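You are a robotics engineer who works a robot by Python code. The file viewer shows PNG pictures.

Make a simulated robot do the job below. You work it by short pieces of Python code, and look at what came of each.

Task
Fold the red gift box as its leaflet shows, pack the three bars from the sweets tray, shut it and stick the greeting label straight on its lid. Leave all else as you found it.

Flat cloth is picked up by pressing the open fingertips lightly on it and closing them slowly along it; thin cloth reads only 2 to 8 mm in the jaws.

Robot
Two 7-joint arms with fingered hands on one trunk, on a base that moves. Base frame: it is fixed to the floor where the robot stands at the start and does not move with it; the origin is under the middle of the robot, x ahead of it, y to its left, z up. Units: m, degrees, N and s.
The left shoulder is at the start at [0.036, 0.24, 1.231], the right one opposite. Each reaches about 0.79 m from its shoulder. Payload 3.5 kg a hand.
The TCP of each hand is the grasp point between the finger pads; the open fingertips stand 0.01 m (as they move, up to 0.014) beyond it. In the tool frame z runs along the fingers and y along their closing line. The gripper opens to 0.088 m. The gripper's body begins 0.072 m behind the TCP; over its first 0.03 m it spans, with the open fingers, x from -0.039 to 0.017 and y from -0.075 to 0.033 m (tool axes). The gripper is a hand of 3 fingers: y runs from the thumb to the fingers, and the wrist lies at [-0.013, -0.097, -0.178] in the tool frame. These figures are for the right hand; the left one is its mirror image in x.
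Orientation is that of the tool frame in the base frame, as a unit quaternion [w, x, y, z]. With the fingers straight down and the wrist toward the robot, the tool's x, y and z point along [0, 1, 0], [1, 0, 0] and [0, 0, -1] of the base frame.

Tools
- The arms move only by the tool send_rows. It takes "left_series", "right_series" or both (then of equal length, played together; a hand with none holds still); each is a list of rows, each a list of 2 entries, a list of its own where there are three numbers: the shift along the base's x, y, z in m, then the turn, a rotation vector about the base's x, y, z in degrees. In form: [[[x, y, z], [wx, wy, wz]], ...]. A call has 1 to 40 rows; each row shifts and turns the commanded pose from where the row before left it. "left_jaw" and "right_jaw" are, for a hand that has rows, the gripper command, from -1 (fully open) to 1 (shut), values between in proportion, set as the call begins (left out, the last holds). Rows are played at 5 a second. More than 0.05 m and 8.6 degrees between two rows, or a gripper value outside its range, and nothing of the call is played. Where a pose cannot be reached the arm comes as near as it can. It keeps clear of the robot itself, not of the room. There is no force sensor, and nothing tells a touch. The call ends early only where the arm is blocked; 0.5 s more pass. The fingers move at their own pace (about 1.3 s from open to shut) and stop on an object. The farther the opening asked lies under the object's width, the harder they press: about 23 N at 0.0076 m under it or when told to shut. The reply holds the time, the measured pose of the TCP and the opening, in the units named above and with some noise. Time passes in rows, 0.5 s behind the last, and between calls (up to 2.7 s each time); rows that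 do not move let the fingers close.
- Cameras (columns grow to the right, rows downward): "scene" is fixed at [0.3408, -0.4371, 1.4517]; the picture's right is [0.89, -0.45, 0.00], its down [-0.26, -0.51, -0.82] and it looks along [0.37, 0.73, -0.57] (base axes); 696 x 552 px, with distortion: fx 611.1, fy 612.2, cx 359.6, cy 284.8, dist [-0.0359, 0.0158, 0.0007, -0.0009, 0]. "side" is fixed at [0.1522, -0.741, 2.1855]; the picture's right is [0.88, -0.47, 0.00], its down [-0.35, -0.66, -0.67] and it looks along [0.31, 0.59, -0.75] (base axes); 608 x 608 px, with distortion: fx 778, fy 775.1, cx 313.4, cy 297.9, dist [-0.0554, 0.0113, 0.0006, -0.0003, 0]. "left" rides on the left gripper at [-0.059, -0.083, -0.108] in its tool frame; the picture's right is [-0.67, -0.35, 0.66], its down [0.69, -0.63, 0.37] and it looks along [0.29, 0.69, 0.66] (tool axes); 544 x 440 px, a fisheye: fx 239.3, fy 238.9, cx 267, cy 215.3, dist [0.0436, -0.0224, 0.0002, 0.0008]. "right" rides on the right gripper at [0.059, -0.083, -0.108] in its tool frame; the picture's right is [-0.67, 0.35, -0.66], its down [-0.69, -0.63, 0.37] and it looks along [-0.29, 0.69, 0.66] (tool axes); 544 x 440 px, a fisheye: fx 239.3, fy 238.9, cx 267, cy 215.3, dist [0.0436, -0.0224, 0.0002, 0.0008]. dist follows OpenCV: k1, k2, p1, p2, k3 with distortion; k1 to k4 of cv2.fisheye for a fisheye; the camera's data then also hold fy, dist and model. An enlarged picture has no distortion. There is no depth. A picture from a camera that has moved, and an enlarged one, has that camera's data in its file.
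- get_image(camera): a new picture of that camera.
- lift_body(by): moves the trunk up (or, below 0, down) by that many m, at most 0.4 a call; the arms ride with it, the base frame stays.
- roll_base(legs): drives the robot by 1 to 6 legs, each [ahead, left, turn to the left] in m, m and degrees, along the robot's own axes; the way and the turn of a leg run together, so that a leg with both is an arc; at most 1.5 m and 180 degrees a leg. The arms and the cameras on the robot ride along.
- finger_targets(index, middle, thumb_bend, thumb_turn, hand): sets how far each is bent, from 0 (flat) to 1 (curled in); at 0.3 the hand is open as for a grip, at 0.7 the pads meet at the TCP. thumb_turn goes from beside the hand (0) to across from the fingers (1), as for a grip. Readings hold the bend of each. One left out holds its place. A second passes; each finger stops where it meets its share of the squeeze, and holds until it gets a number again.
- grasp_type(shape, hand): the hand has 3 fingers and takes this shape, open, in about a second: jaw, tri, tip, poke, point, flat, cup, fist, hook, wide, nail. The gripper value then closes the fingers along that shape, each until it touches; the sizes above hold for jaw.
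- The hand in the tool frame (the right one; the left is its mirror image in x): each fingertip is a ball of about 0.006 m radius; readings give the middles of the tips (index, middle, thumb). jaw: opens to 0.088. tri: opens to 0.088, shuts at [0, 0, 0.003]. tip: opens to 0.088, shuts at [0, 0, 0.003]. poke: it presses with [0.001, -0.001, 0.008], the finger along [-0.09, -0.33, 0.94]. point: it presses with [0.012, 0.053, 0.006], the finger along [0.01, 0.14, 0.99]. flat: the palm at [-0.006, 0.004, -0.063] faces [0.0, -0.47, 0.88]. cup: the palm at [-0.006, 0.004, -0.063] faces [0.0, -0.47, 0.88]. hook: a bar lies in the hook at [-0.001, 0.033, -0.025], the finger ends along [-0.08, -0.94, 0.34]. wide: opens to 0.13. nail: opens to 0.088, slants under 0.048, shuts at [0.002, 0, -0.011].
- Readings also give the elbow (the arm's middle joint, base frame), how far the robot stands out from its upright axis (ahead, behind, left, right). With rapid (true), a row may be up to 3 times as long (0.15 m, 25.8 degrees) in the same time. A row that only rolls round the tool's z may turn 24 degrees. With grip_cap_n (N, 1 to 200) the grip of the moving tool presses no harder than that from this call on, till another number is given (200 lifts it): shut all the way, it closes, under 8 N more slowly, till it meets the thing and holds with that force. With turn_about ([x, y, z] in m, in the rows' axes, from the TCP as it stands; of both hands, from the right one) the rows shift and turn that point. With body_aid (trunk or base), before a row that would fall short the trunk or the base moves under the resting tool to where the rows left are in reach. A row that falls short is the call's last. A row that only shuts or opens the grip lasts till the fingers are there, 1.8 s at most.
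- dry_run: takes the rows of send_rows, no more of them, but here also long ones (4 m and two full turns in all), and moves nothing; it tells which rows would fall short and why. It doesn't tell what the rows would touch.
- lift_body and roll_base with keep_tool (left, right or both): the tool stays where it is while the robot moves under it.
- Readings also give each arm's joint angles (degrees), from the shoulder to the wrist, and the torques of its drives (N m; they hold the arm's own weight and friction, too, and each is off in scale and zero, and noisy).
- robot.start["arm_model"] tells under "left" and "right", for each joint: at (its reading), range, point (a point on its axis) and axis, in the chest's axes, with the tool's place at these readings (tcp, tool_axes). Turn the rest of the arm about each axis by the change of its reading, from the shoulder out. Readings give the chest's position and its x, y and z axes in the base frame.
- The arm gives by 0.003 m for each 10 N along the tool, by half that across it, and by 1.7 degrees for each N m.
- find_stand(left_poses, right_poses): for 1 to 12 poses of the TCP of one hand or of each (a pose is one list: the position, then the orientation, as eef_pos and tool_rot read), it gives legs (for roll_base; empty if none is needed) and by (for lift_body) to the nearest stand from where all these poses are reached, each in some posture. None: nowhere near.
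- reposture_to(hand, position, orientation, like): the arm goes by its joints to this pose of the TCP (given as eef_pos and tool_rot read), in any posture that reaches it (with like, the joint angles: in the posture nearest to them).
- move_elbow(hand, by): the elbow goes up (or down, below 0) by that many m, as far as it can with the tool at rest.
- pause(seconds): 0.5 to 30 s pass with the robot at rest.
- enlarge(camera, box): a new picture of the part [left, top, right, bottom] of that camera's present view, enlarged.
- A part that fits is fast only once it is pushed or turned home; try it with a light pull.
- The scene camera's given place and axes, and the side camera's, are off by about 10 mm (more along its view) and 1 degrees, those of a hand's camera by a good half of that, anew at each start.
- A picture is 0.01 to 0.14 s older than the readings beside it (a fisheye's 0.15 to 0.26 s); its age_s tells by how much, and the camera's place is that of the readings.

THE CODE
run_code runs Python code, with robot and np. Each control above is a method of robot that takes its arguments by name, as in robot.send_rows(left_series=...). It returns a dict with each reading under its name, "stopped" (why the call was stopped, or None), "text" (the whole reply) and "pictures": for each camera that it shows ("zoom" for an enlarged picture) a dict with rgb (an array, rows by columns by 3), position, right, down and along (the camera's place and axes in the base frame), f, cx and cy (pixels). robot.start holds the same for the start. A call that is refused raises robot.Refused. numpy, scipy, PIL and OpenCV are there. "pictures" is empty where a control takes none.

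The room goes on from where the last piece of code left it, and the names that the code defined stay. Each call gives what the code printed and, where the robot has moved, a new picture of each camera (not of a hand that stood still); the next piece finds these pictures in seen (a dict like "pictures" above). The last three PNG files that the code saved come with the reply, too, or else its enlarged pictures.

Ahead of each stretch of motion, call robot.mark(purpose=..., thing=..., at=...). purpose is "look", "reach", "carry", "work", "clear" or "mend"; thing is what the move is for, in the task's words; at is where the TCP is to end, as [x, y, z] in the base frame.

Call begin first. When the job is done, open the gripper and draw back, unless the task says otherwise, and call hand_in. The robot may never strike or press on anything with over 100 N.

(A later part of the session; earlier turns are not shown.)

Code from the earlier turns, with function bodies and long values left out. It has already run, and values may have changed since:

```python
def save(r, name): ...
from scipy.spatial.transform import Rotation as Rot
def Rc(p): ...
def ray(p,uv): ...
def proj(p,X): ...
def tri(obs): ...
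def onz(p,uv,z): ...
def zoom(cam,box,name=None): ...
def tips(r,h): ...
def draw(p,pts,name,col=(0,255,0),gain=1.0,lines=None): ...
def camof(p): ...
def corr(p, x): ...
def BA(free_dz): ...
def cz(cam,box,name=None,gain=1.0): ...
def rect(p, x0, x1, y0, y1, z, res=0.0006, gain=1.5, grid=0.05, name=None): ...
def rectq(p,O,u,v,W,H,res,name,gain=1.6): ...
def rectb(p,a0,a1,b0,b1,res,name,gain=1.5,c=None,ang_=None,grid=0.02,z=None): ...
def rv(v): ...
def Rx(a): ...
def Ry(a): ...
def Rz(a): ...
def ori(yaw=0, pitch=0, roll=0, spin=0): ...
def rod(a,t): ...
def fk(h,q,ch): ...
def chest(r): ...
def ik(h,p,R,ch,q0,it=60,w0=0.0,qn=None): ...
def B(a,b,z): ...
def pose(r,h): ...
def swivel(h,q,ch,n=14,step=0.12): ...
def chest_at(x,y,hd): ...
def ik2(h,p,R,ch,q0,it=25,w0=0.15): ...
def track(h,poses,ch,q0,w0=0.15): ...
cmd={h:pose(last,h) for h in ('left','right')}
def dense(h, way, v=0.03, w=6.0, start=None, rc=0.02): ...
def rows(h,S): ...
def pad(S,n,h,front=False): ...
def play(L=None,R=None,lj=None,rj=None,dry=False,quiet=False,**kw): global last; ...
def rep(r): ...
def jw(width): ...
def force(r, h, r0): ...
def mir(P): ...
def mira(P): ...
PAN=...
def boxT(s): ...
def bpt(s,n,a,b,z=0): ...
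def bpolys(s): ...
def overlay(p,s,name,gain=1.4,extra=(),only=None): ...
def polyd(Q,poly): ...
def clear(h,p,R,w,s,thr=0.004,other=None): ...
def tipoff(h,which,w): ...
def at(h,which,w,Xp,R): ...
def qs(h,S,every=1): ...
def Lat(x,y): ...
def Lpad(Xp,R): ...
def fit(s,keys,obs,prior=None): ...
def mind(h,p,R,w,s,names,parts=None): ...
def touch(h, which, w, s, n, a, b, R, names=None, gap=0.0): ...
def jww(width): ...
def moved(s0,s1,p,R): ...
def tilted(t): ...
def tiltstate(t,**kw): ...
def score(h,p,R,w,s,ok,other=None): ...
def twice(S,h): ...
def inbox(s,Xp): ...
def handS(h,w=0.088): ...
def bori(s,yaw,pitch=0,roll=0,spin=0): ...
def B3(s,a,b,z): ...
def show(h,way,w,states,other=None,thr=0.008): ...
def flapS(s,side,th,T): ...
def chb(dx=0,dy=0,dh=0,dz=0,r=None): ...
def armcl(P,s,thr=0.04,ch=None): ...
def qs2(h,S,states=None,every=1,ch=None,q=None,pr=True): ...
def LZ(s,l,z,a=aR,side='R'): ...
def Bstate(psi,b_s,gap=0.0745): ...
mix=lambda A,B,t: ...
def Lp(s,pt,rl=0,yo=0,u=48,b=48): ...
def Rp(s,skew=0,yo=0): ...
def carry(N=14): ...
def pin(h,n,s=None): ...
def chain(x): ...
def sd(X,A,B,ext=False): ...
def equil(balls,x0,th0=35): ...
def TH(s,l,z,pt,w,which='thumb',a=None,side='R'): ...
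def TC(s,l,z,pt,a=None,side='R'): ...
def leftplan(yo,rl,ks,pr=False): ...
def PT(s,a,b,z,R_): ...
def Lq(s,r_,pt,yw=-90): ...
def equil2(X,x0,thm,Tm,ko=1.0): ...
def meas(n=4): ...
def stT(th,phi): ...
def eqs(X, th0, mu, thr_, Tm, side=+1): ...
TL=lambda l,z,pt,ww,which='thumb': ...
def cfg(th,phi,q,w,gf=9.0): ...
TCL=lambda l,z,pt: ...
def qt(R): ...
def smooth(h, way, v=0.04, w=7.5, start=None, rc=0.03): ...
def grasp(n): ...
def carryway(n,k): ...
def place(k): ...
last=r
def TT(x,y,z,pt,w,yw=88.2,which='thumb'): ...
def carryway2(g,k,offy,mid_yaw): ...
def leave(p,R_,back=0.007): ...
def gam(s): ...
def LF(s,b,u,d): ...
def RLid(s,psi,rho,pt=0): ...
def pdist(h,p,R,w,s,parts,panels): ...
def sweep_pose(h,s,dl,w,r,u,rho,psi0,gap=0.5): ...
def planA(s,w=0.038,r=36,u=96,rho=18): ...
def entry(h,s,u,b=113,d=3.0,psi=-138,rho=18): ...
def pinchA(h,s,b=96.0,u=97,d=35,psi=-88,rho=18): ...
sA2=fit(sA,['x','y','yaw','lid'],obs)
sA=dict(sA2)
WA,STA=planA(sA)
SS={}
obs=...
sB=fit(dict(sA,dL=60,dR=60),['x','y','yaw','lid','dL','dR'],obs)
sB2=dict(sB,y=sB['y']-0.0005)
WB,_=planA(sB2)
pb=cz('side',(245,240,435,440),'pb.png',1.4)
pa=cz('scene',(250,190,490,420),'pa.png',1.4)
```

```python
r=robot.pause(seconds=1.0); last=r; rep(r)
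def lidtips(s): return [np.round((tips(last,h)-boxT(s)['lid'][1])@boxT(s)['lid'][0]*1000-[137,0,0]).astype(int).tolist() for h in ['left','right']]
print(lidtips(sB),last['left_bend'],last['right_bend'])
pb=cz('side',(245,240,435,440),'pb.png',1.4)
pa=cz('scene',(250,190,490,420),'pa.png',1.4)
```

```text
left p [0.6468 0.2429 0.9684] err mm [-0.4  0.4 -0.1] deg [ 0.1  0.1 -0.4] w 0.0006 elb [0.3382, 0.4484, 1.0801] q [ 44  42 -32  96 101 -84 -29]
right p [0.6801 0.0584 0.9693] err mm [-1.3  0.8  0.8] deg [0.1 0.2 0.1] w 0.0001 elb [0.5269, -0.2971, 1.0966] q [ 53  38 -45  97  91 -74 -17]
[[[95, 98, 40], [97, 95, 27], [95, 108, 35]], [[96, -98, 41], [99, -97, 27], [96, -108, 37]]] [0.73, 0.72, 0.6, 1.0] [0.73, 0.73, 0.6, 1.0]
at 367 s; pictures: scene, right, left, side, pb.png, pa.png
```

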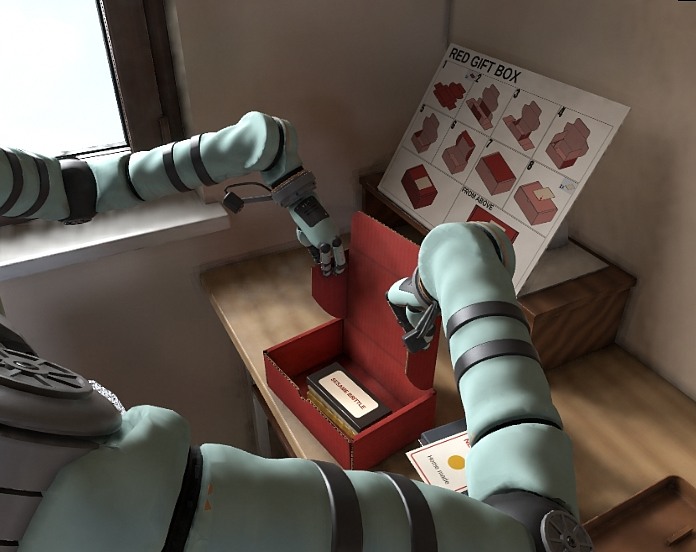

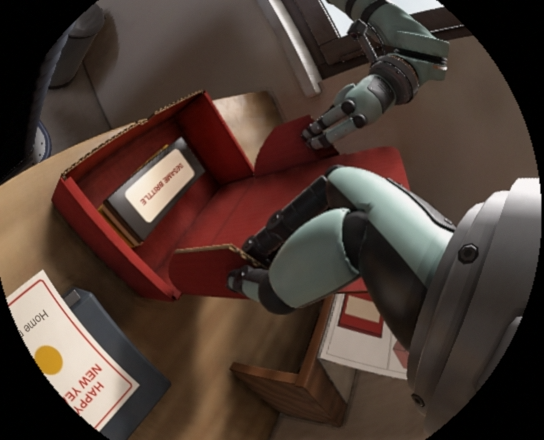

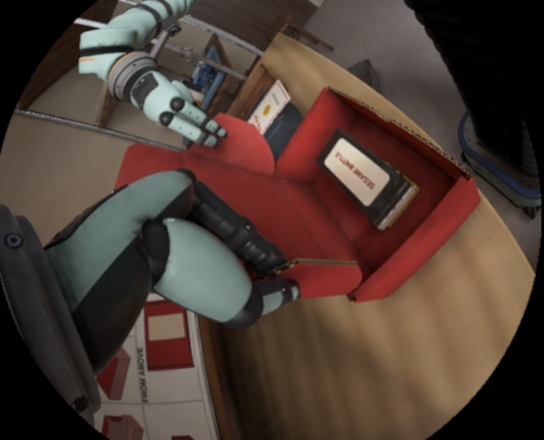

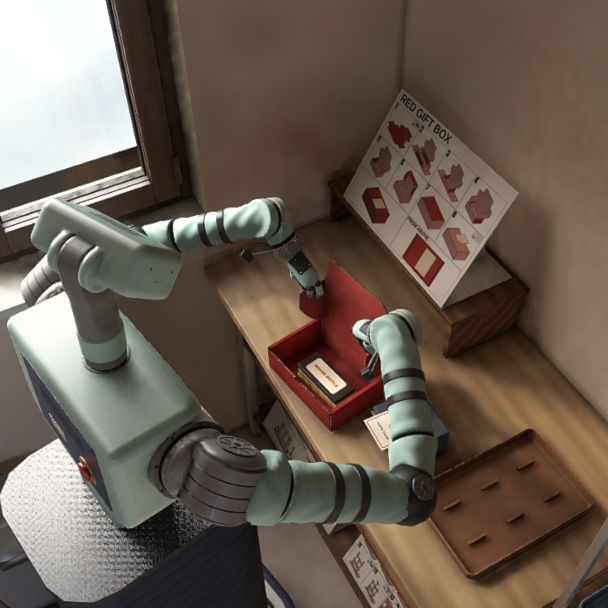

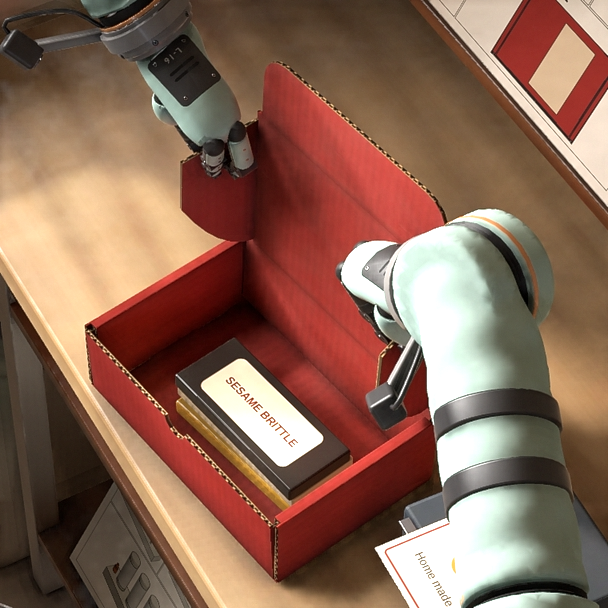

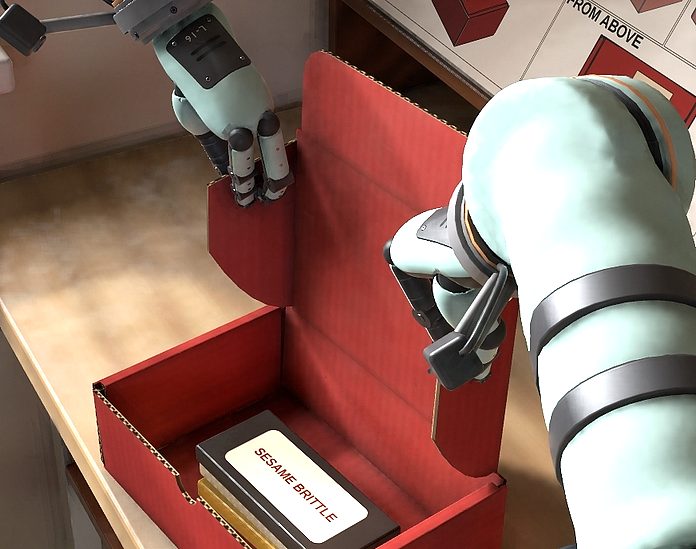

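```python
obs=[(pb,'front',(-137,105.7),(88,330)),(pb,'floor',(-70,107),(92,381)),(pb,'front',(-137,-105.7),(274,527)),(pb,'floor',(-70,-108),(278,581)),(pb,'dL',(244,156),(181,162)),(pb,'dL',(195,156),(182,208)),(pb,'tuck',(326,87),(269,64)),(pb,'oL',(70.5,175),(241,237)),(pb,'dR',(244,-156),(381,355)),
(pa,'dL',(244,156),(208,185)),(pa,'dL',(195,156),(209,254)),(pa,'tuck',(326,87),(312,53)),(pa,'front',(-137,105.7),(96,391)),(pa,'dR',(195,-156),(434,440)),(pa,'oL',(70.5,175),(276,305)),(pa,'oR',(70.5,-175),(505,483))]
sC=fit(dict(sB,dL=80,dR=80),['x','y','yaw','lid','dL','dR'],obs)
print(lidtips(sC))
pl=cz('left',(220,180,420,340),'pl.png',1.6); pr=cz('right',(130,190,310,340),'pr.png',1.6)
overlay(pl,sC,'pl.png',gain=1.6,only=['lid','dL','sL','iL'],extra=list(tips(last,'left'))); overlay(pr,sC,'pr.png',gain=1.6,only=['lid','dR','sR','iR'],extra=list(tips(last,'right')))
```

```text
{'x': 0.6215, 'y': 0.1418, 'yaw': 10.8, 'lid': -3.3, 'dL': 78.1, 'dR': 83.1} res [-1  0  1  4  1 -1  0  1  0  1 -3  4  3 -3  1 -4  1  0 -1  0 -3  0  1  0 -1 -2 -1  1  5 -3  0  1]
[[[94, 98, 37], [96, 96, 24], [95, 109, 32]], [[95, -98, 38], [98, -96, 25], [96, -107, 35]]]
at 367 s; pictures: pl.png, pr.png
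```

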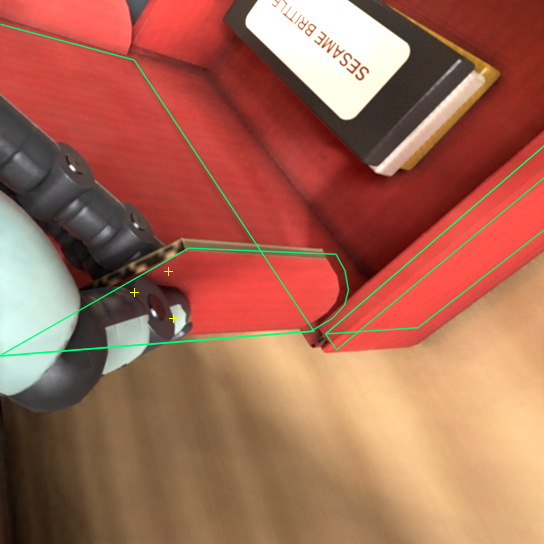

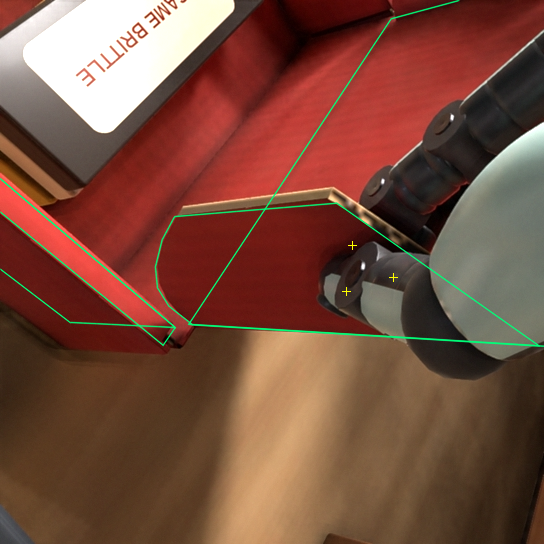

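```python
def lidmove(s0,s1,p,R_):
    T0=boxT(s0)['lid']; T1=boxT(s1)['lid']; D=T1[0]@T0[0].T
    return (D@(p-T0[1])+T1[1],Rot.from_matrix(D)*R_)
eb=Rz(sC['yaw']).apply([0,1,0])
base={'left':(cmd['left'][0]-eb*0.0095,cmd['left'][1]),'right':(cmd['right'][0]+eb*0.007,cmd['right'][1])}
for h in ['left','right']:
    SS[h]=[((cmd[h][0]*2+base[h][0])/3,cmd[h][1]),((cmd[h][0]+2*base[h][0])/3,cmd[h][1])]+[lidmove(sC,dict(sC,lid=l),*base[h]) for l in [-2,1,5,9]]
robot.mark(purpose='work',thing='lid of the gift box',at=[float(x) for x in lidmove(sC,dict(sC,lid=35),*base['right'])[0]])
r=play(L=SS['left'],R=SS['right'])
sD=dict(sC,lid=9,dL=95,dR=95); print(lidtips(sD))
pb=cz('side',(245,240,435,440),'pb.png',1.4)
pl=cz('left',(270,190,440,340),'pl.png',1.6); pr=cz('right',(100,190,260,340),'pr.png',1.6)
```

```text
left p [0.6292 0.2306 0.9612] err mm [0.3 1.2 0.4] deg [ 0.   0.3 -0.3] w 0.0 elb [0.3005, 0.4532, 1.0495] q [ 35  42 -30 108  85 -76 -32]
right p [0.659  0.0602 0.9614] err mm [-1.1 -0.5  0.8] deg [-0.4  0.3 -0.3] w 0.0001 elb [0.5021, -0.3133, 1.0726] q [ 46  39 -46 109  72 -69 -12]
[[[94, 90, 36], [99, 89, 24], [94, 99, 32]], [[95, -92, 38], [100, -92, 26], [95, -101, 35]]]
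at 368 s; pictures: scene, right, left, side, pb.png, pl.png, pr.png
```

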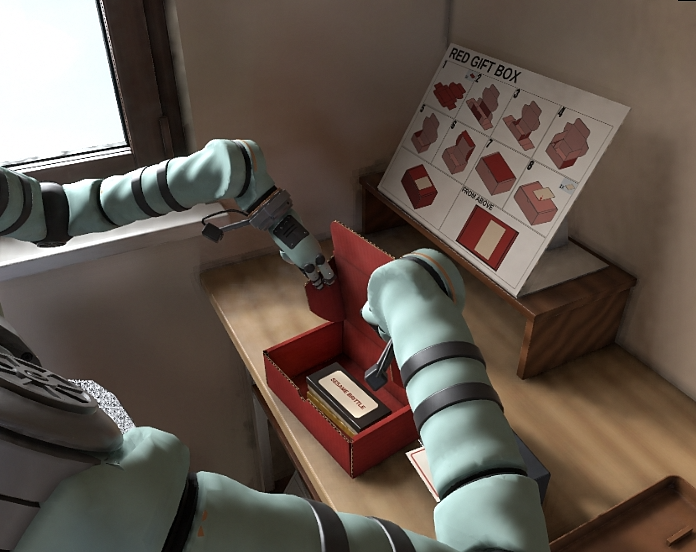

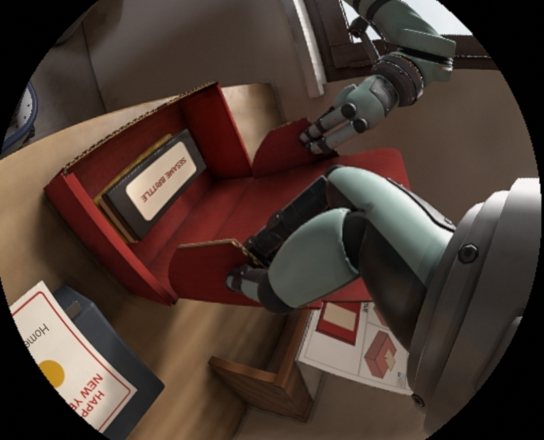

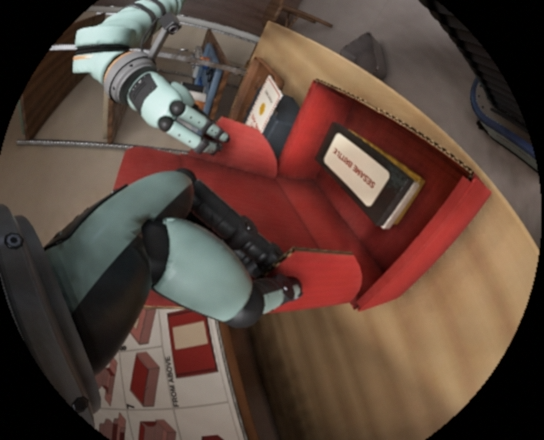

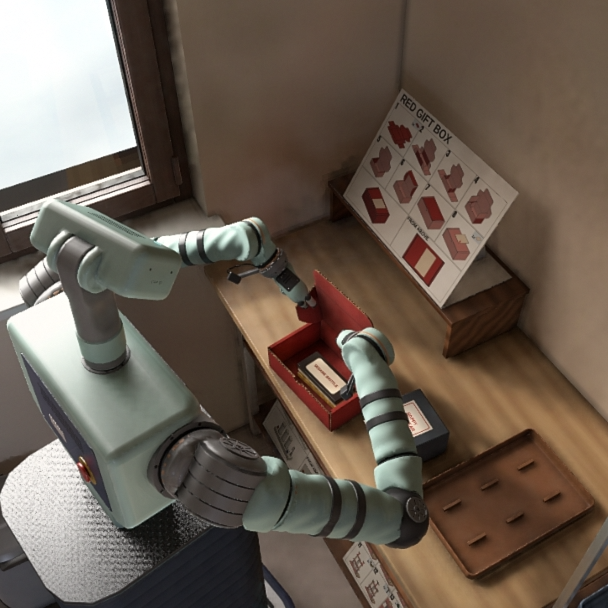

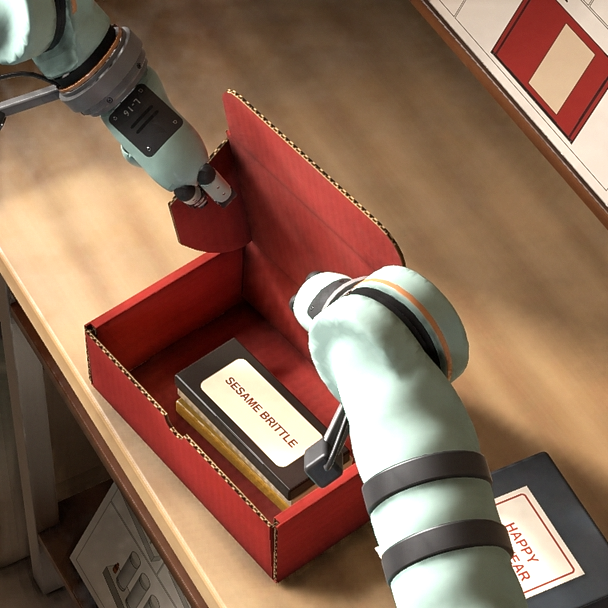

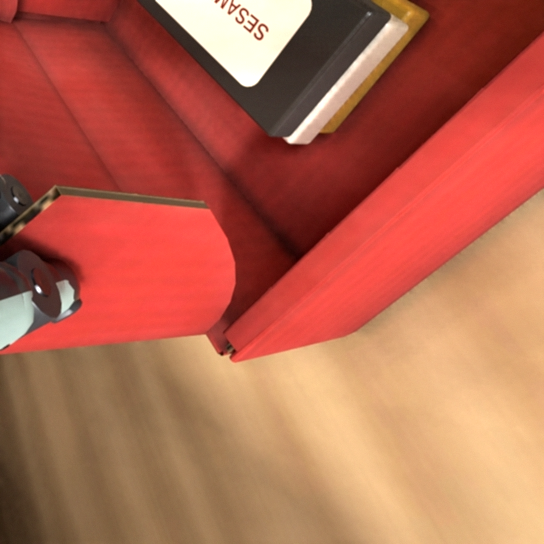

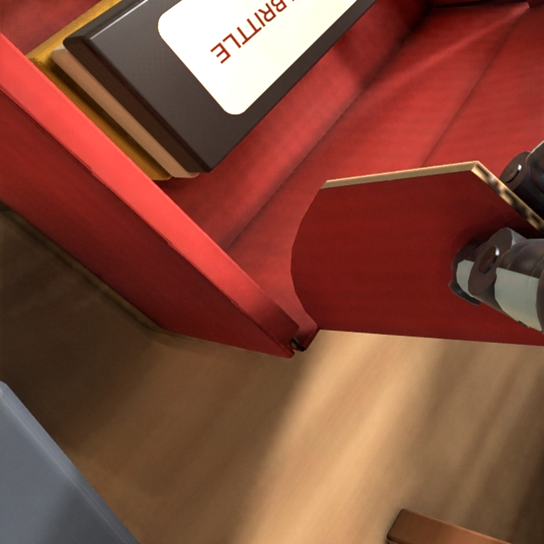

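```python
obs=[(pb,'front',(-137,105.7),(88,330)),(pb,'floor',(-70,107),(92,381)),(pb,'front',(-137,-105.7),(274,527)),(pb,'floor',(-70,-108),(278,581)),(pb,'dL',(244,156),(168,204)),(pb,'dL',(195,156),(180,244)),(pb,'tuck',(326,87),(227,92)),
(pl,'dL',(244,156),(59,190)),(pl,'dL',(195,156),(207,205)),(pl,'oL',(70.5,175),(234,360)),(pr,'dR',(244,-156),(474,166)),(pr,'dR',(195,-156),(326,184)),(pr,'oR',(70.5,-175),(292,356))]
sD=fit(sD,['lid','dL','dR','x','y'],obs)
def onpanel(p,uv,s,n,off=0):
    Rm,t=boxT(s)[n]; o,d=ray(p,uv); o2=(o-t)@Rm; d2=d@Rm; X=o2+d2*((off/1000-o2[2])/d2[2]); return np.round(X[:2]*1000)
print('L',[ (onpanel(pl,uv,sD,'dL',-1.35)-[137,97]).tolist() for uv in [(62,195),(207,208),(222,232),(235,262),(235,290),(224,316),(207,334),(0,353)]])
print('R',[ (onpanel(pr,uv,sD,'dR',-1.35)*[1,-1]-[137,97]).tolist() for uv in [(472,171),(324,188),(305,215),(291,250),(291,275),(299,305),(317,330),(544,345)]])
```

```text
{'lid': 8.8, 'dL': 92.4, 'dR': 94.8, 'x': 0.6212, 'y': 0.1408} res [-1  1  1  5  1  0  1  2  0  1 -2  2  0 -2  2 -1 12 -3  5  1 16  3  1  1  7  2]
L [[107.0, 59.0], [63.0, 58.0], [50.0, 50.0], [33.0, 38.0], [20.0, 25.0], [12.0, 12.0], [12.0, 2.0], [94.0, 4.0]]
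R [[104.0, 60.0], [58.0, 59.0], [43.0, 51.0], [25.0, 38.0], [15.0, 28.0], [5.0, 13.0], [2.0, 1.0], [93.0, 4.0]]
at 368 s; pictures: none, as the robot has not moved
```

```python
for h in ['left','right']:
    SS[h]=[lidmove(sC,dict(sC,lid=l),*base[h]) for l in [12,16,20.5,25,29.5,33.5,36.5]]
d=play(L=SS['left'],R=SS['right'],dry=True)
r=play(L=SS['left'],R=SS['right'])
sE=dict(sD,lid=36.5); print(lidtips(sE))
pb=cz('side',(245,260,435,450),'pb.png',1.4)
pl=cz('left',(270,190,440,360),'pl.png',1.6); pr=cz('right',(90,190,260,360),'pr.png',1.6)
```

```text
7 rows; every row is in reach
left fingertips at the last pose, as now bent (base frame): [[0.591, 0.228, 0.926], [0.598, 0.229, 0.935], [0.592, 0.238, 0.927]]
right fingertips at the last pose, as now bent (base frame): [[0.623, 0.049, 0.924], [0.631, 0.051, 0.935], [0.627, 0.041, 0.926]]
left p [0.5933 0.2238 0.9301] err mm [0.4 1.3 0.8] deg [0.3 0.7 0.1] w 0.0 elb [0.1889, 0.4198, 0.985] q [ 10  36 -26 121  50 -50 -53]
right p [0.6225 0.0548 0.9305] err mm [-1.7  0.9  1.8] deg [-0.2  0.2 -0.3] w 0.0004 elb [0.418, -0.3386, 0.9958] q [ 24  35 -47 120  24 -53 -19]
[[[94, 91, 35], [98, 90, 23], [94, 100, 31]], [[96, -89, 37], [101, -89, 25], [96, -99, 33]]]
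at 370 s; pictures: scene, right, left, side, pb.png, pl.png, pr.png
```

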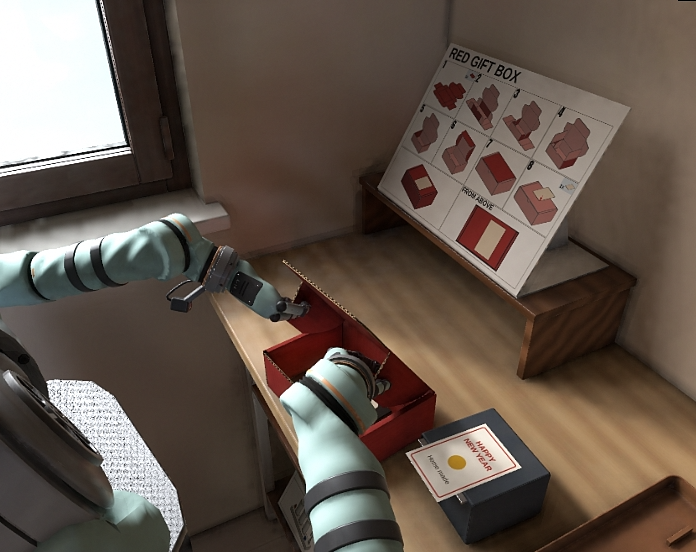

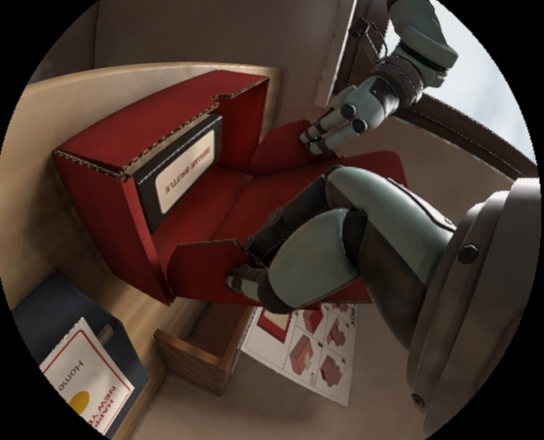

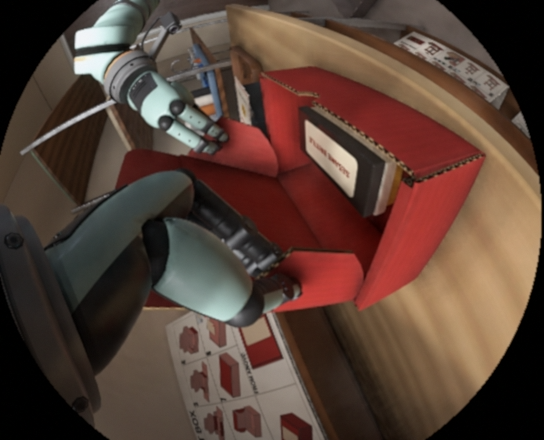

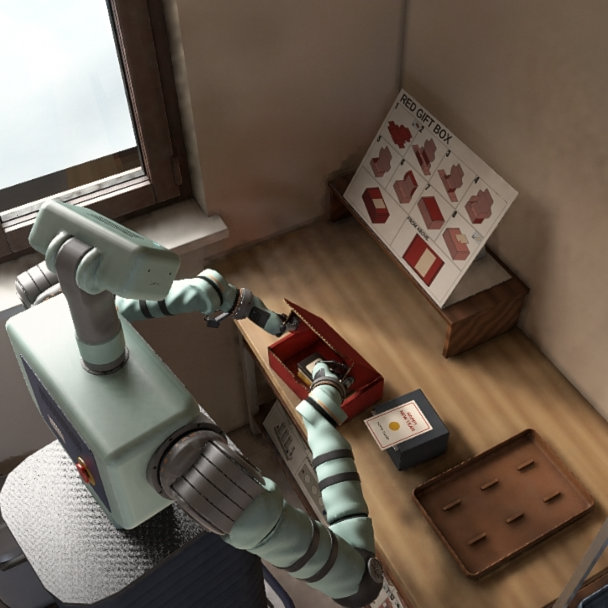

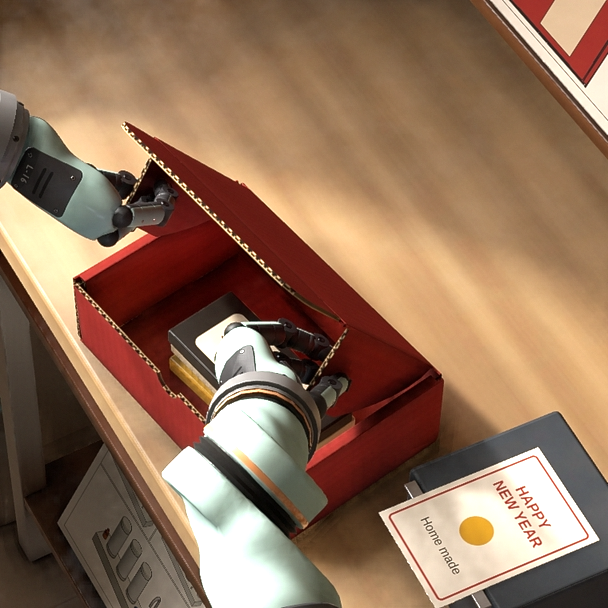

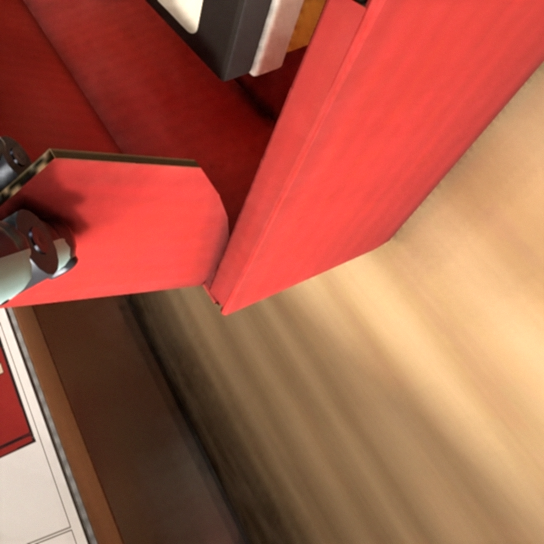

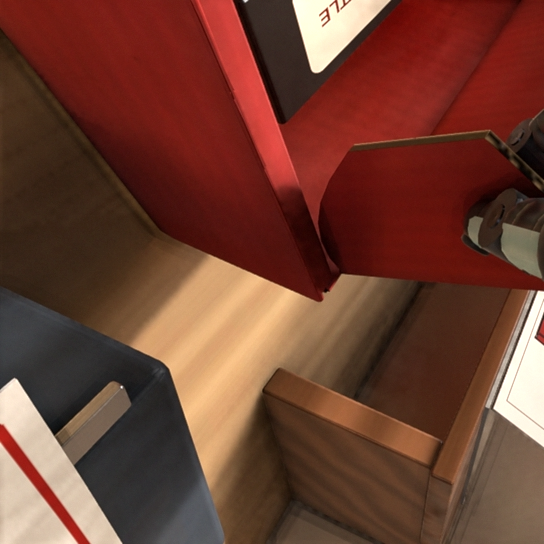

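```python
obs=[(pb,'front',(-137,105.7),(77,285)),(pb,'floor',(-70,107),(80,337)),(pb,'oR',(70.5,-175),(443,378)),(pb,'floor',(70,-108),(437,444)),(pb,'tuck',(326,87),(126,123)),(pb,'lid',(270,-97),(346,323)),(pb,'lid',(270,97),(150,157)),(pb,'oL',(70.5,175),(240,182))]
sE=fit(sE,['lid','x','y','yaw'],obs)
overlay(pl,sE,'pl.png',gain=1.6,only=['dL','sL']); overlay(pr,sE,'pr.png',gain=1.6,only=['dR','sR']); overlay(pb,sE,'ob.png',only=['dR','sR','lid','tuck','dL'])
for g in [30,36,42,48,54]:
    st=dict(sE,lid=g+0.5); print(g,[inbox(st,bpt(st,'dL',*q))[[0,2]].astype(int).tolist() for q in PAN['dL'][3]])
```

```text
{'lid': 35.2, 'x': 0.6206, 'y': 0.1408, 'yaw': 10.2} res [ -1  -2   2   5  -1   1   0  -5  -3   0   1   3   6 -18   0   1]
30 [[69, 70], [56, 65], [42, 66], [25, 71], [5, 80], [-10, 89], [-35, 131], [7, 177]]
36 [[68, 70], [57, 64], [42, 63], [25, 67], [4, 73], [-12, 80], [-41, 120], [-4, 170]]
42 [[68, 69], [57, 62], [43, 60], [25, 62], [4, 67], [-13, 72], [-46, 108], [-15, 162]]
48 [[68, 69], [58, 61], [44, 57], [26, 57], [4, 60], [-13, 63], [-49, 96], [-24, 152]]
54 [[68, 69], [59, 60], [45, 55], [28, 53], [5, 53], [-12, 54], [-52, 83], [-32, 142]]
at 370 s; pictures: pl.png, pr.png, ob.png
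```

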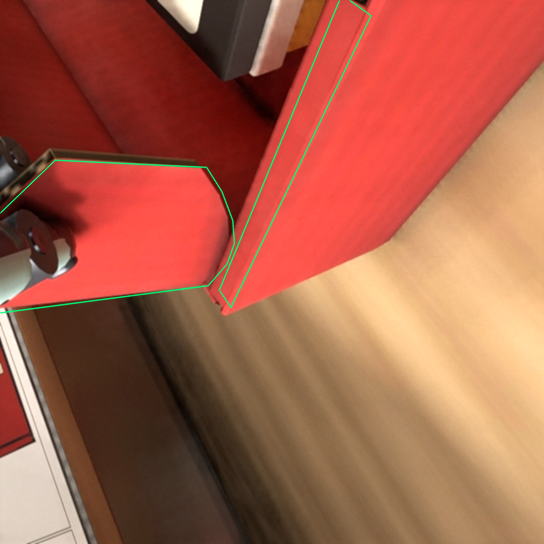

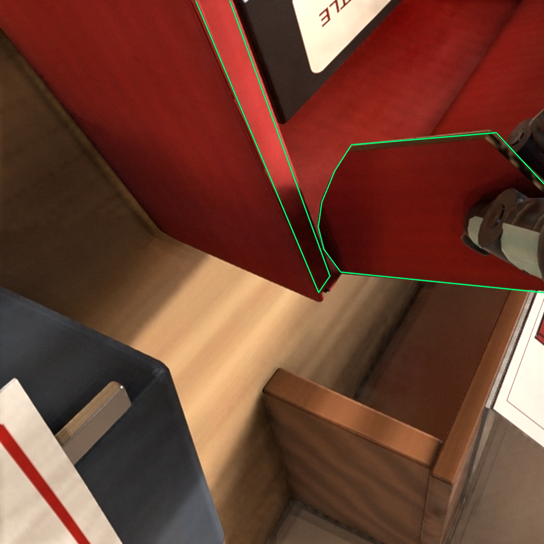

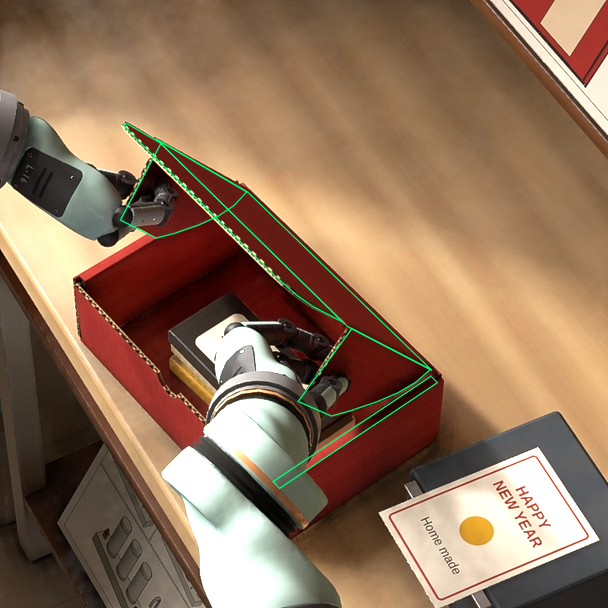

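```python
sE=dict(sE,dL=88.5,dR=92)
Cc,rr,nn=handS('left',0.088)
for n in ['index','middle','thumb']: print(n,np.round(np.c_[Cc[nn==n],rr[nn==n]][[0,4,9,12,14]]*1000).tolist())
def holdL(s,a=0,b=0,z=0,yw=0):
    R_=bori(s,yw,0,-80,9); f=B3(s,78.0+a,86+b,55+z)
    return (f-R_.apply([0.009,0.05,0.003]),R_)
for da,dz,yw in [(0,0,0),(2,1,0),(3,2,0),(3,2,4),(3,2,-13)]:
    p,R_=holdL(sE,da,0,dz,yw)
    print(da,dz,yw,[inbox(sE,p+R_.apply(t)).astype(int).tolist() for t in [(-0.005,0.049,0.002),(0.009,0.05,0.003),(0,-0.05,0.001)]],clear('left',p,R_,0.088,sE,0.008))
```

```text
index [[-5.0, 26.0, -67.0, 9.0], [-5.0, 37.0, -31.0, 8.0], [-5.0, 45.0, -10.0, 8.0], [-5.0, 48.0, -4.0, 7.0], [-5.0, 50.0, 3.0, 6.0]]
middle [[11.0, 30.0, -70.0, 9.0], [10.0, 53.0, -35.0, 8.0], [9.0, 53.0, -12.0, 8.0], [9.0, 52.0, -5.0, 7.0], [9.0, 50.0, 3.0, 6.0]]
thumb [[-5.0, -26.0, -75.0, 14.0], [0.0, -36.0, -42.0, 12.0], [0.0, -45.0, -16.0, 8.0], [0.0, -48.0, -7.0, 7.0], [0.0, -50.0, 3.0, 6.0]]
0 0 0 [[79, 85, 69], [78, 86, 55], [-19, 84, 80]] {'index-back': -3, 'middle-back': 1, 'index-eBL': 0, 'middle-eBL': 3, 'index-lid': -2, 'middle-lid': 7, 'index-dL': -2, 'thumb-dL': -6, 'index-oL': -3, 'middle-oL': 1, 'thumb-oL': 4, 'index-sL': -1, 'thumb-sL': 4, 'index-iL': 0, 'middle-iL': 7, 'thumb-iL': 4}
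2 1 0 [[81, 85, 70], [80, 86, 56], [-17, 84, 81]] {'index-back': -1, 'middle-back': 3, 'index-eBL': 2, 'middle-eBL': 5, 'index-lid': 0, 'middle-lid': 8, 'index-dL': 0, 'thumb-dL': -7, 'index-oL': -1, 'middle-oL': 3, 'thumb-oL': 5, 'index-sL': 1, 'thumb-sL': 5, 'index-iL': 2, 'thumb-iL': 5}
3 2 0 [[82, 85, 71], [81, 86, 57], [-16, 84, 82]] {'index-back': 0, 'middle-back': 4, 'index-eBL': 3, 'middle-eBL': 6, 'index-lid': 1, 'index-dL': 1, 'thumb-dL': -7, 'index-oL': 0, 'middle-oL': 4, 'thumb-oL': 6, 'index-sL': 2, 'thumb-sL': 6, 'index-iL': 3, 'thumb-iL': 6}
3 2 4 [[82, 85, 71], [81, 86, 57], [-16, 77, 82]] {'index-back': 0, 'middle-back': 4, 'index-eBL': 3, 'middle-eBL': 4, 'index-lid': 0, 'middle-lid': 7, 'index-dL': 0, 'thumb-dL': -8, 'index-oL': -1, 'middle-oL': 3, 'thumb-oL': 6, 'index-sL': 2, 'thumb-sL': 6, 'index-iL': 3, 'thumb-iL': 6}
3 2 -13 [[82, 84, 71], [81, 86, 57], [-14, 106, 82]] {'index-back': 3, 'middle-back': 4, 'index-eBL': 5, 'index-lid': 4, 'index-dL': 4, 'thumb-dL': -1, 'index-oL': 3, 'thumb-oL': 6, 'index-sL': 6, 'thumb-sL': 6, 'index-iL': 7, 'thumb-iL': 6}
at 370 s; pictures: none, as the robot has not moved
```

```python
p,R_=cmd['left']; zt=R_.apply([0,0,1]); eb=Rz(sE['yaw']).apply([0,1,0])
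pre=holdL(sE,4,42,-1)
print(np.degrees((pre[1]*R_.inv()).magnitude()))
w1=(p-zt*0.036+eb*0.004,R_)
way=[w1,(p-zt*0.05+eb*0.055,mix(R_,pre[1],0.3)),(pre[0]+eb*0.012+[-0.02,0,0.03],mix(R_,pre[1],0.75)),pre]
SL=[(p,R_)]*2+smooth('left',way,v=0.018,w=7.5,rc=0.015)
for i,(p_,R2) in enumerate(SL): print(i,np.round(p_,3),clear('left',p_,R2,0.022 if i<8 else 0.088,sE,0.012))
qs2('left',SL,sE,every=2); d=play(L=SL,dry=True)
```

```text
153.80169758449833
0 [0.593 0.223 0.929] {'thumb-dL': -3}
1 [0.593 0.223 0.929] {'thumb-dL': -3}
2 [0.586 0.222 0.934] {'thumb-dL': -2}
3 [0.571 0.222 0.944] {'thumb-dL': 2}
4 [0.562 0.227 0.95 ] {}
5 [0.558 0.232 0.952] {}
6 [0.555 0.239 0.953] {'middle-dL': 12}
7 [0.552 0.247 0.954] {}
8 [0.549 0.255 0.955] {'middle-tuck': 10}
9 [0.546 0.263 0.956] {'middle-tuck': 5}
10 [0.548 0.269 0.954] {'middle-lid': 8, 'middle-dL': 8, 'middle-tuck': 6}
11 [0.551 0.271 0.951] {'middle-lid': 6, 'index-dL': 8, 'middle-dL': 5, 'middle-tuck': 8}
12 [0.558 0.273 0.945] {'index-lid': 7, 'middle-lid': 7, 'index-dL': -1, 'middle-dL': 6, 'index-tuck': 10, 'middle-tuck': 12}
13 [0.565 0.274 0.94 ] {'index-lid': 4, 'middle-lid': 10, 'index-dL': 1, 'middle-dL': 10}
14 [0.572 0.276 0.934] {'index-lid': 5, 'index-dL': 4}
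15 [0.579 0.278 0.928] {'index-lid': 8, 'index-dL': 8}
16 [0.586 0.279 0.922] {}
17 [0.593 0.281 0.916] {}
18 [0.6   0.282 0.911] {}
19 [0.604 0.283 0.907] {}
20 [0.61  0.283 0.901] {}
21 [0.616 0.281 0.894] {}
22 [0.621 0.278 0.887] {}
23 [0.625 0.276 0.882] {}
24 [0.629 0.274 0.876] {}
25 [0.631 0.273 0.873] {}
1 [0.593 0.223 0.929] [ 15  43 -33 121  45 -43 -45] err 0.000 elb [0.2  0.45 1.01] wr [0.44 0.29 1.04] {}
3 [0.571 0.222 0.944] [ 15  49 -36 127  39 -42 -35] err 0.000 elb [0.19 0.47 1.03] wr [0.41 0.29 1.05] {}
5 [0.558 0.232 0.952] [ 16  56 -37 129  42 -39 -24] err 0.000 elb [0.19 0.49 1.06] wr [0.41 0.31 1.07] {}
7 [0.552 0.247 0.954] [ 18  63 -37 128  50 -32 -14] err 0.000 elb [0.19 0.51 1.09] wr [0.41 0.33 1.07] {}
9 [0.546 0.263 0.956] [ 20  70 -40 125  59 -23  -9] err 0.000 elb [0.19 0.53 1.12] wr [0.42 0.36 1.07] {}
11 [0.551 0.271 0.951] [ 27  74 -49 120  72 -13 -10] err 0.000 elb [0.2  0.54 1.15] wr [0.43 0.38 1.07] {}
13 [0.565 0.274 0.94 ] [ 28  71 -49 113 105 -14 -29] err 0.000 elb [0.21 0.53 1.14] wr [0.45 0.4  1.05] {}
15 [0.579 0.278 0.928] [ 21  61 -37 105 115 -26 -26] err 0.000 elb [0.2  0.51 1.09] wr [0.47 0.41 1.03] {}
17 [0.593 0.281 0.916] [ 19  53 -31  97 121 -34 -20] err 0.000 elb [0.21 0.49 1.05] wr [0.48 0.43 1.  ] {}
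19 [0.604 0.283 0.907] [ 18  47 -27  90 126 -40 -12] err 0.000 elb [0.21 0.47 1.03] wr [0.49 0.44 0.98] {}
21 [0.616 0.281 0.894] [ 18  41 -25  82 129 -44  -4] err 0.000 elb [0.22 0.45 1.01] wr [0.5  0.44 0.95] {}
23 [0.625 0.276 0.882] [ 18  37 -23  77 131 -46   4] err 0.000 elb [0.23 0.43 1.  ] wr [0.5  0.43 0.93] {}
25 [0.631 0.273 0.873] [ 18  33 -21  73 132 -47  11] err 0.000 elb [0.23 0.41 0.99] wr [0.5  0.43 0.91] {}
26 rows; every row is in reach
left fingertips at the last pose, as now bent (base frame): [[0.628, 0.272, 0.878], [0.627, 0.274, 0.866], [0.619, 0.269, 0.876]]
at 370 s; pictures: scene, side
```

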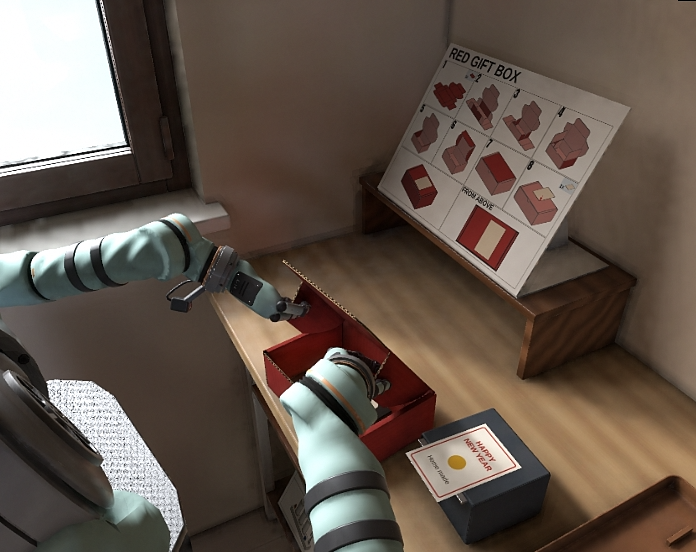

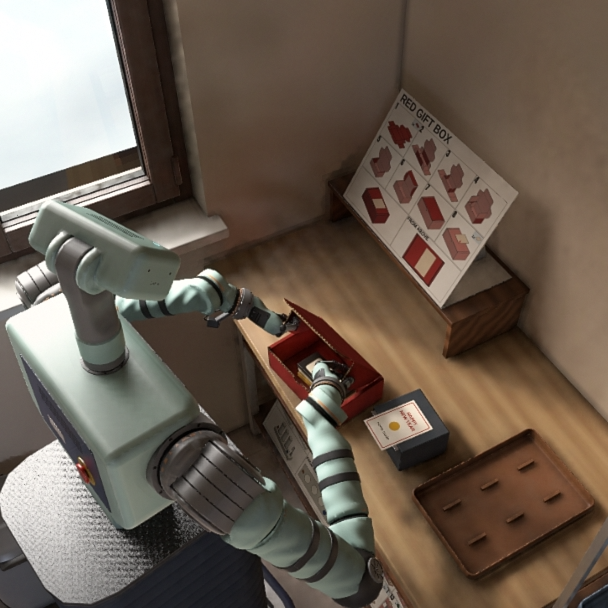

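```python
Rm=bori(sE,-50,14,-8)
way=[w1,(p-zt*0.045+eb*0.05,mix(R_,Rm,0.45)),(B3(sE,-12,172,135),Rm),(pre[0]+eb*0.018+[-0.005,0,0.022],mix(Rm,pre[1],0.65)),pre]
SL=[(p,R_)]*2+smooth('left',way,v=0.02,w=8,rc=0.015)
print([(i,c) for i,c in enumerate([clear('left',p_,R2,0.028 if i<12 else 0.088,sE,0.010) for i,(p_,R2) in enumerate(SL)]) if c])
qs2('left',SL,sE,every=2); d=play(L=SL,dry=True)
```

```text
[(0, {'thumb-dL': 0}), (1, {'thumb-dL': 0}), (2, {'thumb-dL': 1}), (3, {'thumb-dL': 6})]
1 [0.593 0.223 0.929] [ 15  43 -33 121  45 -43 -45] err 0.000 elb [0.2  0.45 1.01] wr [0.44 0.29 1.04] {}
3 [0.569 0.222 0.946] [ 15  50 -36 127  39 -43 -35] err 0.000 elb [0.19 0.47 1.03] wr [0.41 0.29 1.06] {}
5 [0.557 0.239 0.952] [ 17  57 -36 129  46 -43 -21] err 0.000 elb [0.19 0.5  1.06] wr [0.41 0.31 1.07] {}
7 [0.551 0.261 0.954] [ 21  65 -37 128  57 -40 -11] err 0.000 elb [0.2  0.52 1.1 ] wr [0.42 0.34 1.09] {}
9 [0.557 0.278 0.949] [ 27  69 -41 122  72 -36  -8] err 0.000 elb [0.21 0.53 1.13] wr [0.45 0.37 1.09] {}
11 [0.57  0.296 0.942] [ 31  69 -44 113  92 -36 -12] err 0.000 elb [0.22 0.53 1.14] wr [0.47 0.4  1.09] {}
13 [0.582 0.305 0.933] [ 31  65 -41 103 108 -42 -13] err 0.000 elb [0.23 0.52 1.12] wr [0.5  0.42 1.07] {}
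15 [0.594 0.302 0.922] [ 28  59 -36  95 117 -45 -11] err 0.000 elb [0.23 0.5  1.09] wr [0.51 0.44 1.05] {}
17 [0.607 0.297 0.91 ] [ 25  52 -32  88 123 -48  -7] err 0.000 elb [0.24 0.48 1.06] wr [0.52 0.45 1.01] {}
19 [0.617 0.293 0.901] [ 23  46 -27  82 127 -50  -2] err 0.000 elb [0.24 0.46 1.04] wr [0.52 0.45 0.98] {}
21 [0.625 0.285 0.888] [ 21  40 -24  77 130 -50   3] err 0.000 elb [0.24 0.44 1.01] wr [0.52 0.45 0.95] {}
23 [0.63  0.275 0.876] [ 19  34 -21  74 131 -48  10] err 0.000 elb [0.23 0.42 0.99] wr [0.51 0.43 0.91] {}
24 [0.631 0.273 0.873] [ 18  32 -20  73 131 -48  11] err 0.000 elb [0.23 0.41 0.99] wr [0.5  0.43 0.91] {}
25 rows; every row is in reach
left fingertips at the last pose, as now bent (base frame): [[0.628, 0.271, 0.878], [0.627, 0.273, 0.866], [0.619, 0.269, 0.876]]
at 370 s; pictures: scene, side
```

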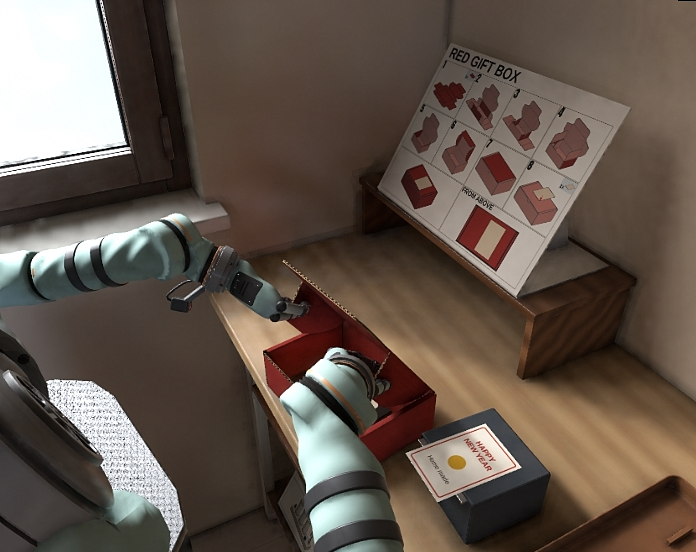

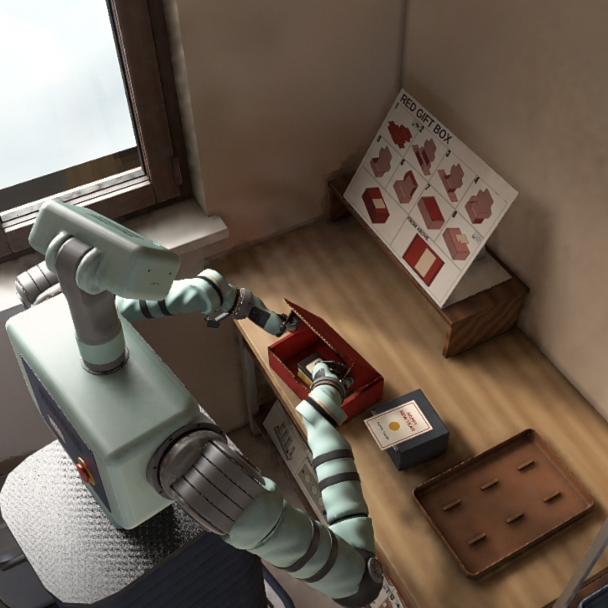

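```python
robot.mark(purpose='reach',thing='back wall and left dust flap of the gift box',at=[float(x) for x in holdL(sE,2,0,-2)[0]])
SL=[SL[0]]+SL
r=play(L=SL[:12],lj=jw(0.028),quiet=True)
pb0=cz('side',(245,260,435,450),None)
r=play(L=SL[12:],lj=-1)
r=robot.finger_targets(index=0.12,middle=0.33,thumb_bend=0.08,hand='left'); last=r
p,R_=pose(last,'left'); print(np.round(R_.inv().apply(tips(last,'left')-p)*1000,1),last['left_bend'])
pb=cz('side',(225,260,415,450),'pb.png',1.4)
pa=cz('scene',(180,230,460,480),'pa.png',1.4)
```

```text
left p [0.6326 0.2736 0.8735] err mm [1.2 0.8 0.5] deg [-0.2 -0.2 -0.3] w 0.0821 elb [0.2257, 0.3947, 0.9748] q [ 16  28 -12  74 124 -54  17]
right p [0.6228 0.0545 0.9307] err mm [-1.4  0.6  2. ] deg [-0.2  0.2 -0.3] w 0.0 elb [0.4156, -0.3372, 0.994] q [ 24  35 -47 121  24 -53 -19]
[[ -7.5  65.5  -5. ]
 [  9.3  46.4   4.2]
 [  0.8 -62.8  -4.9]] [0.15, 0.33, 0.0, 0.98]
at 378 s; pictures: scene, left, side, pb.png, pa.png
```

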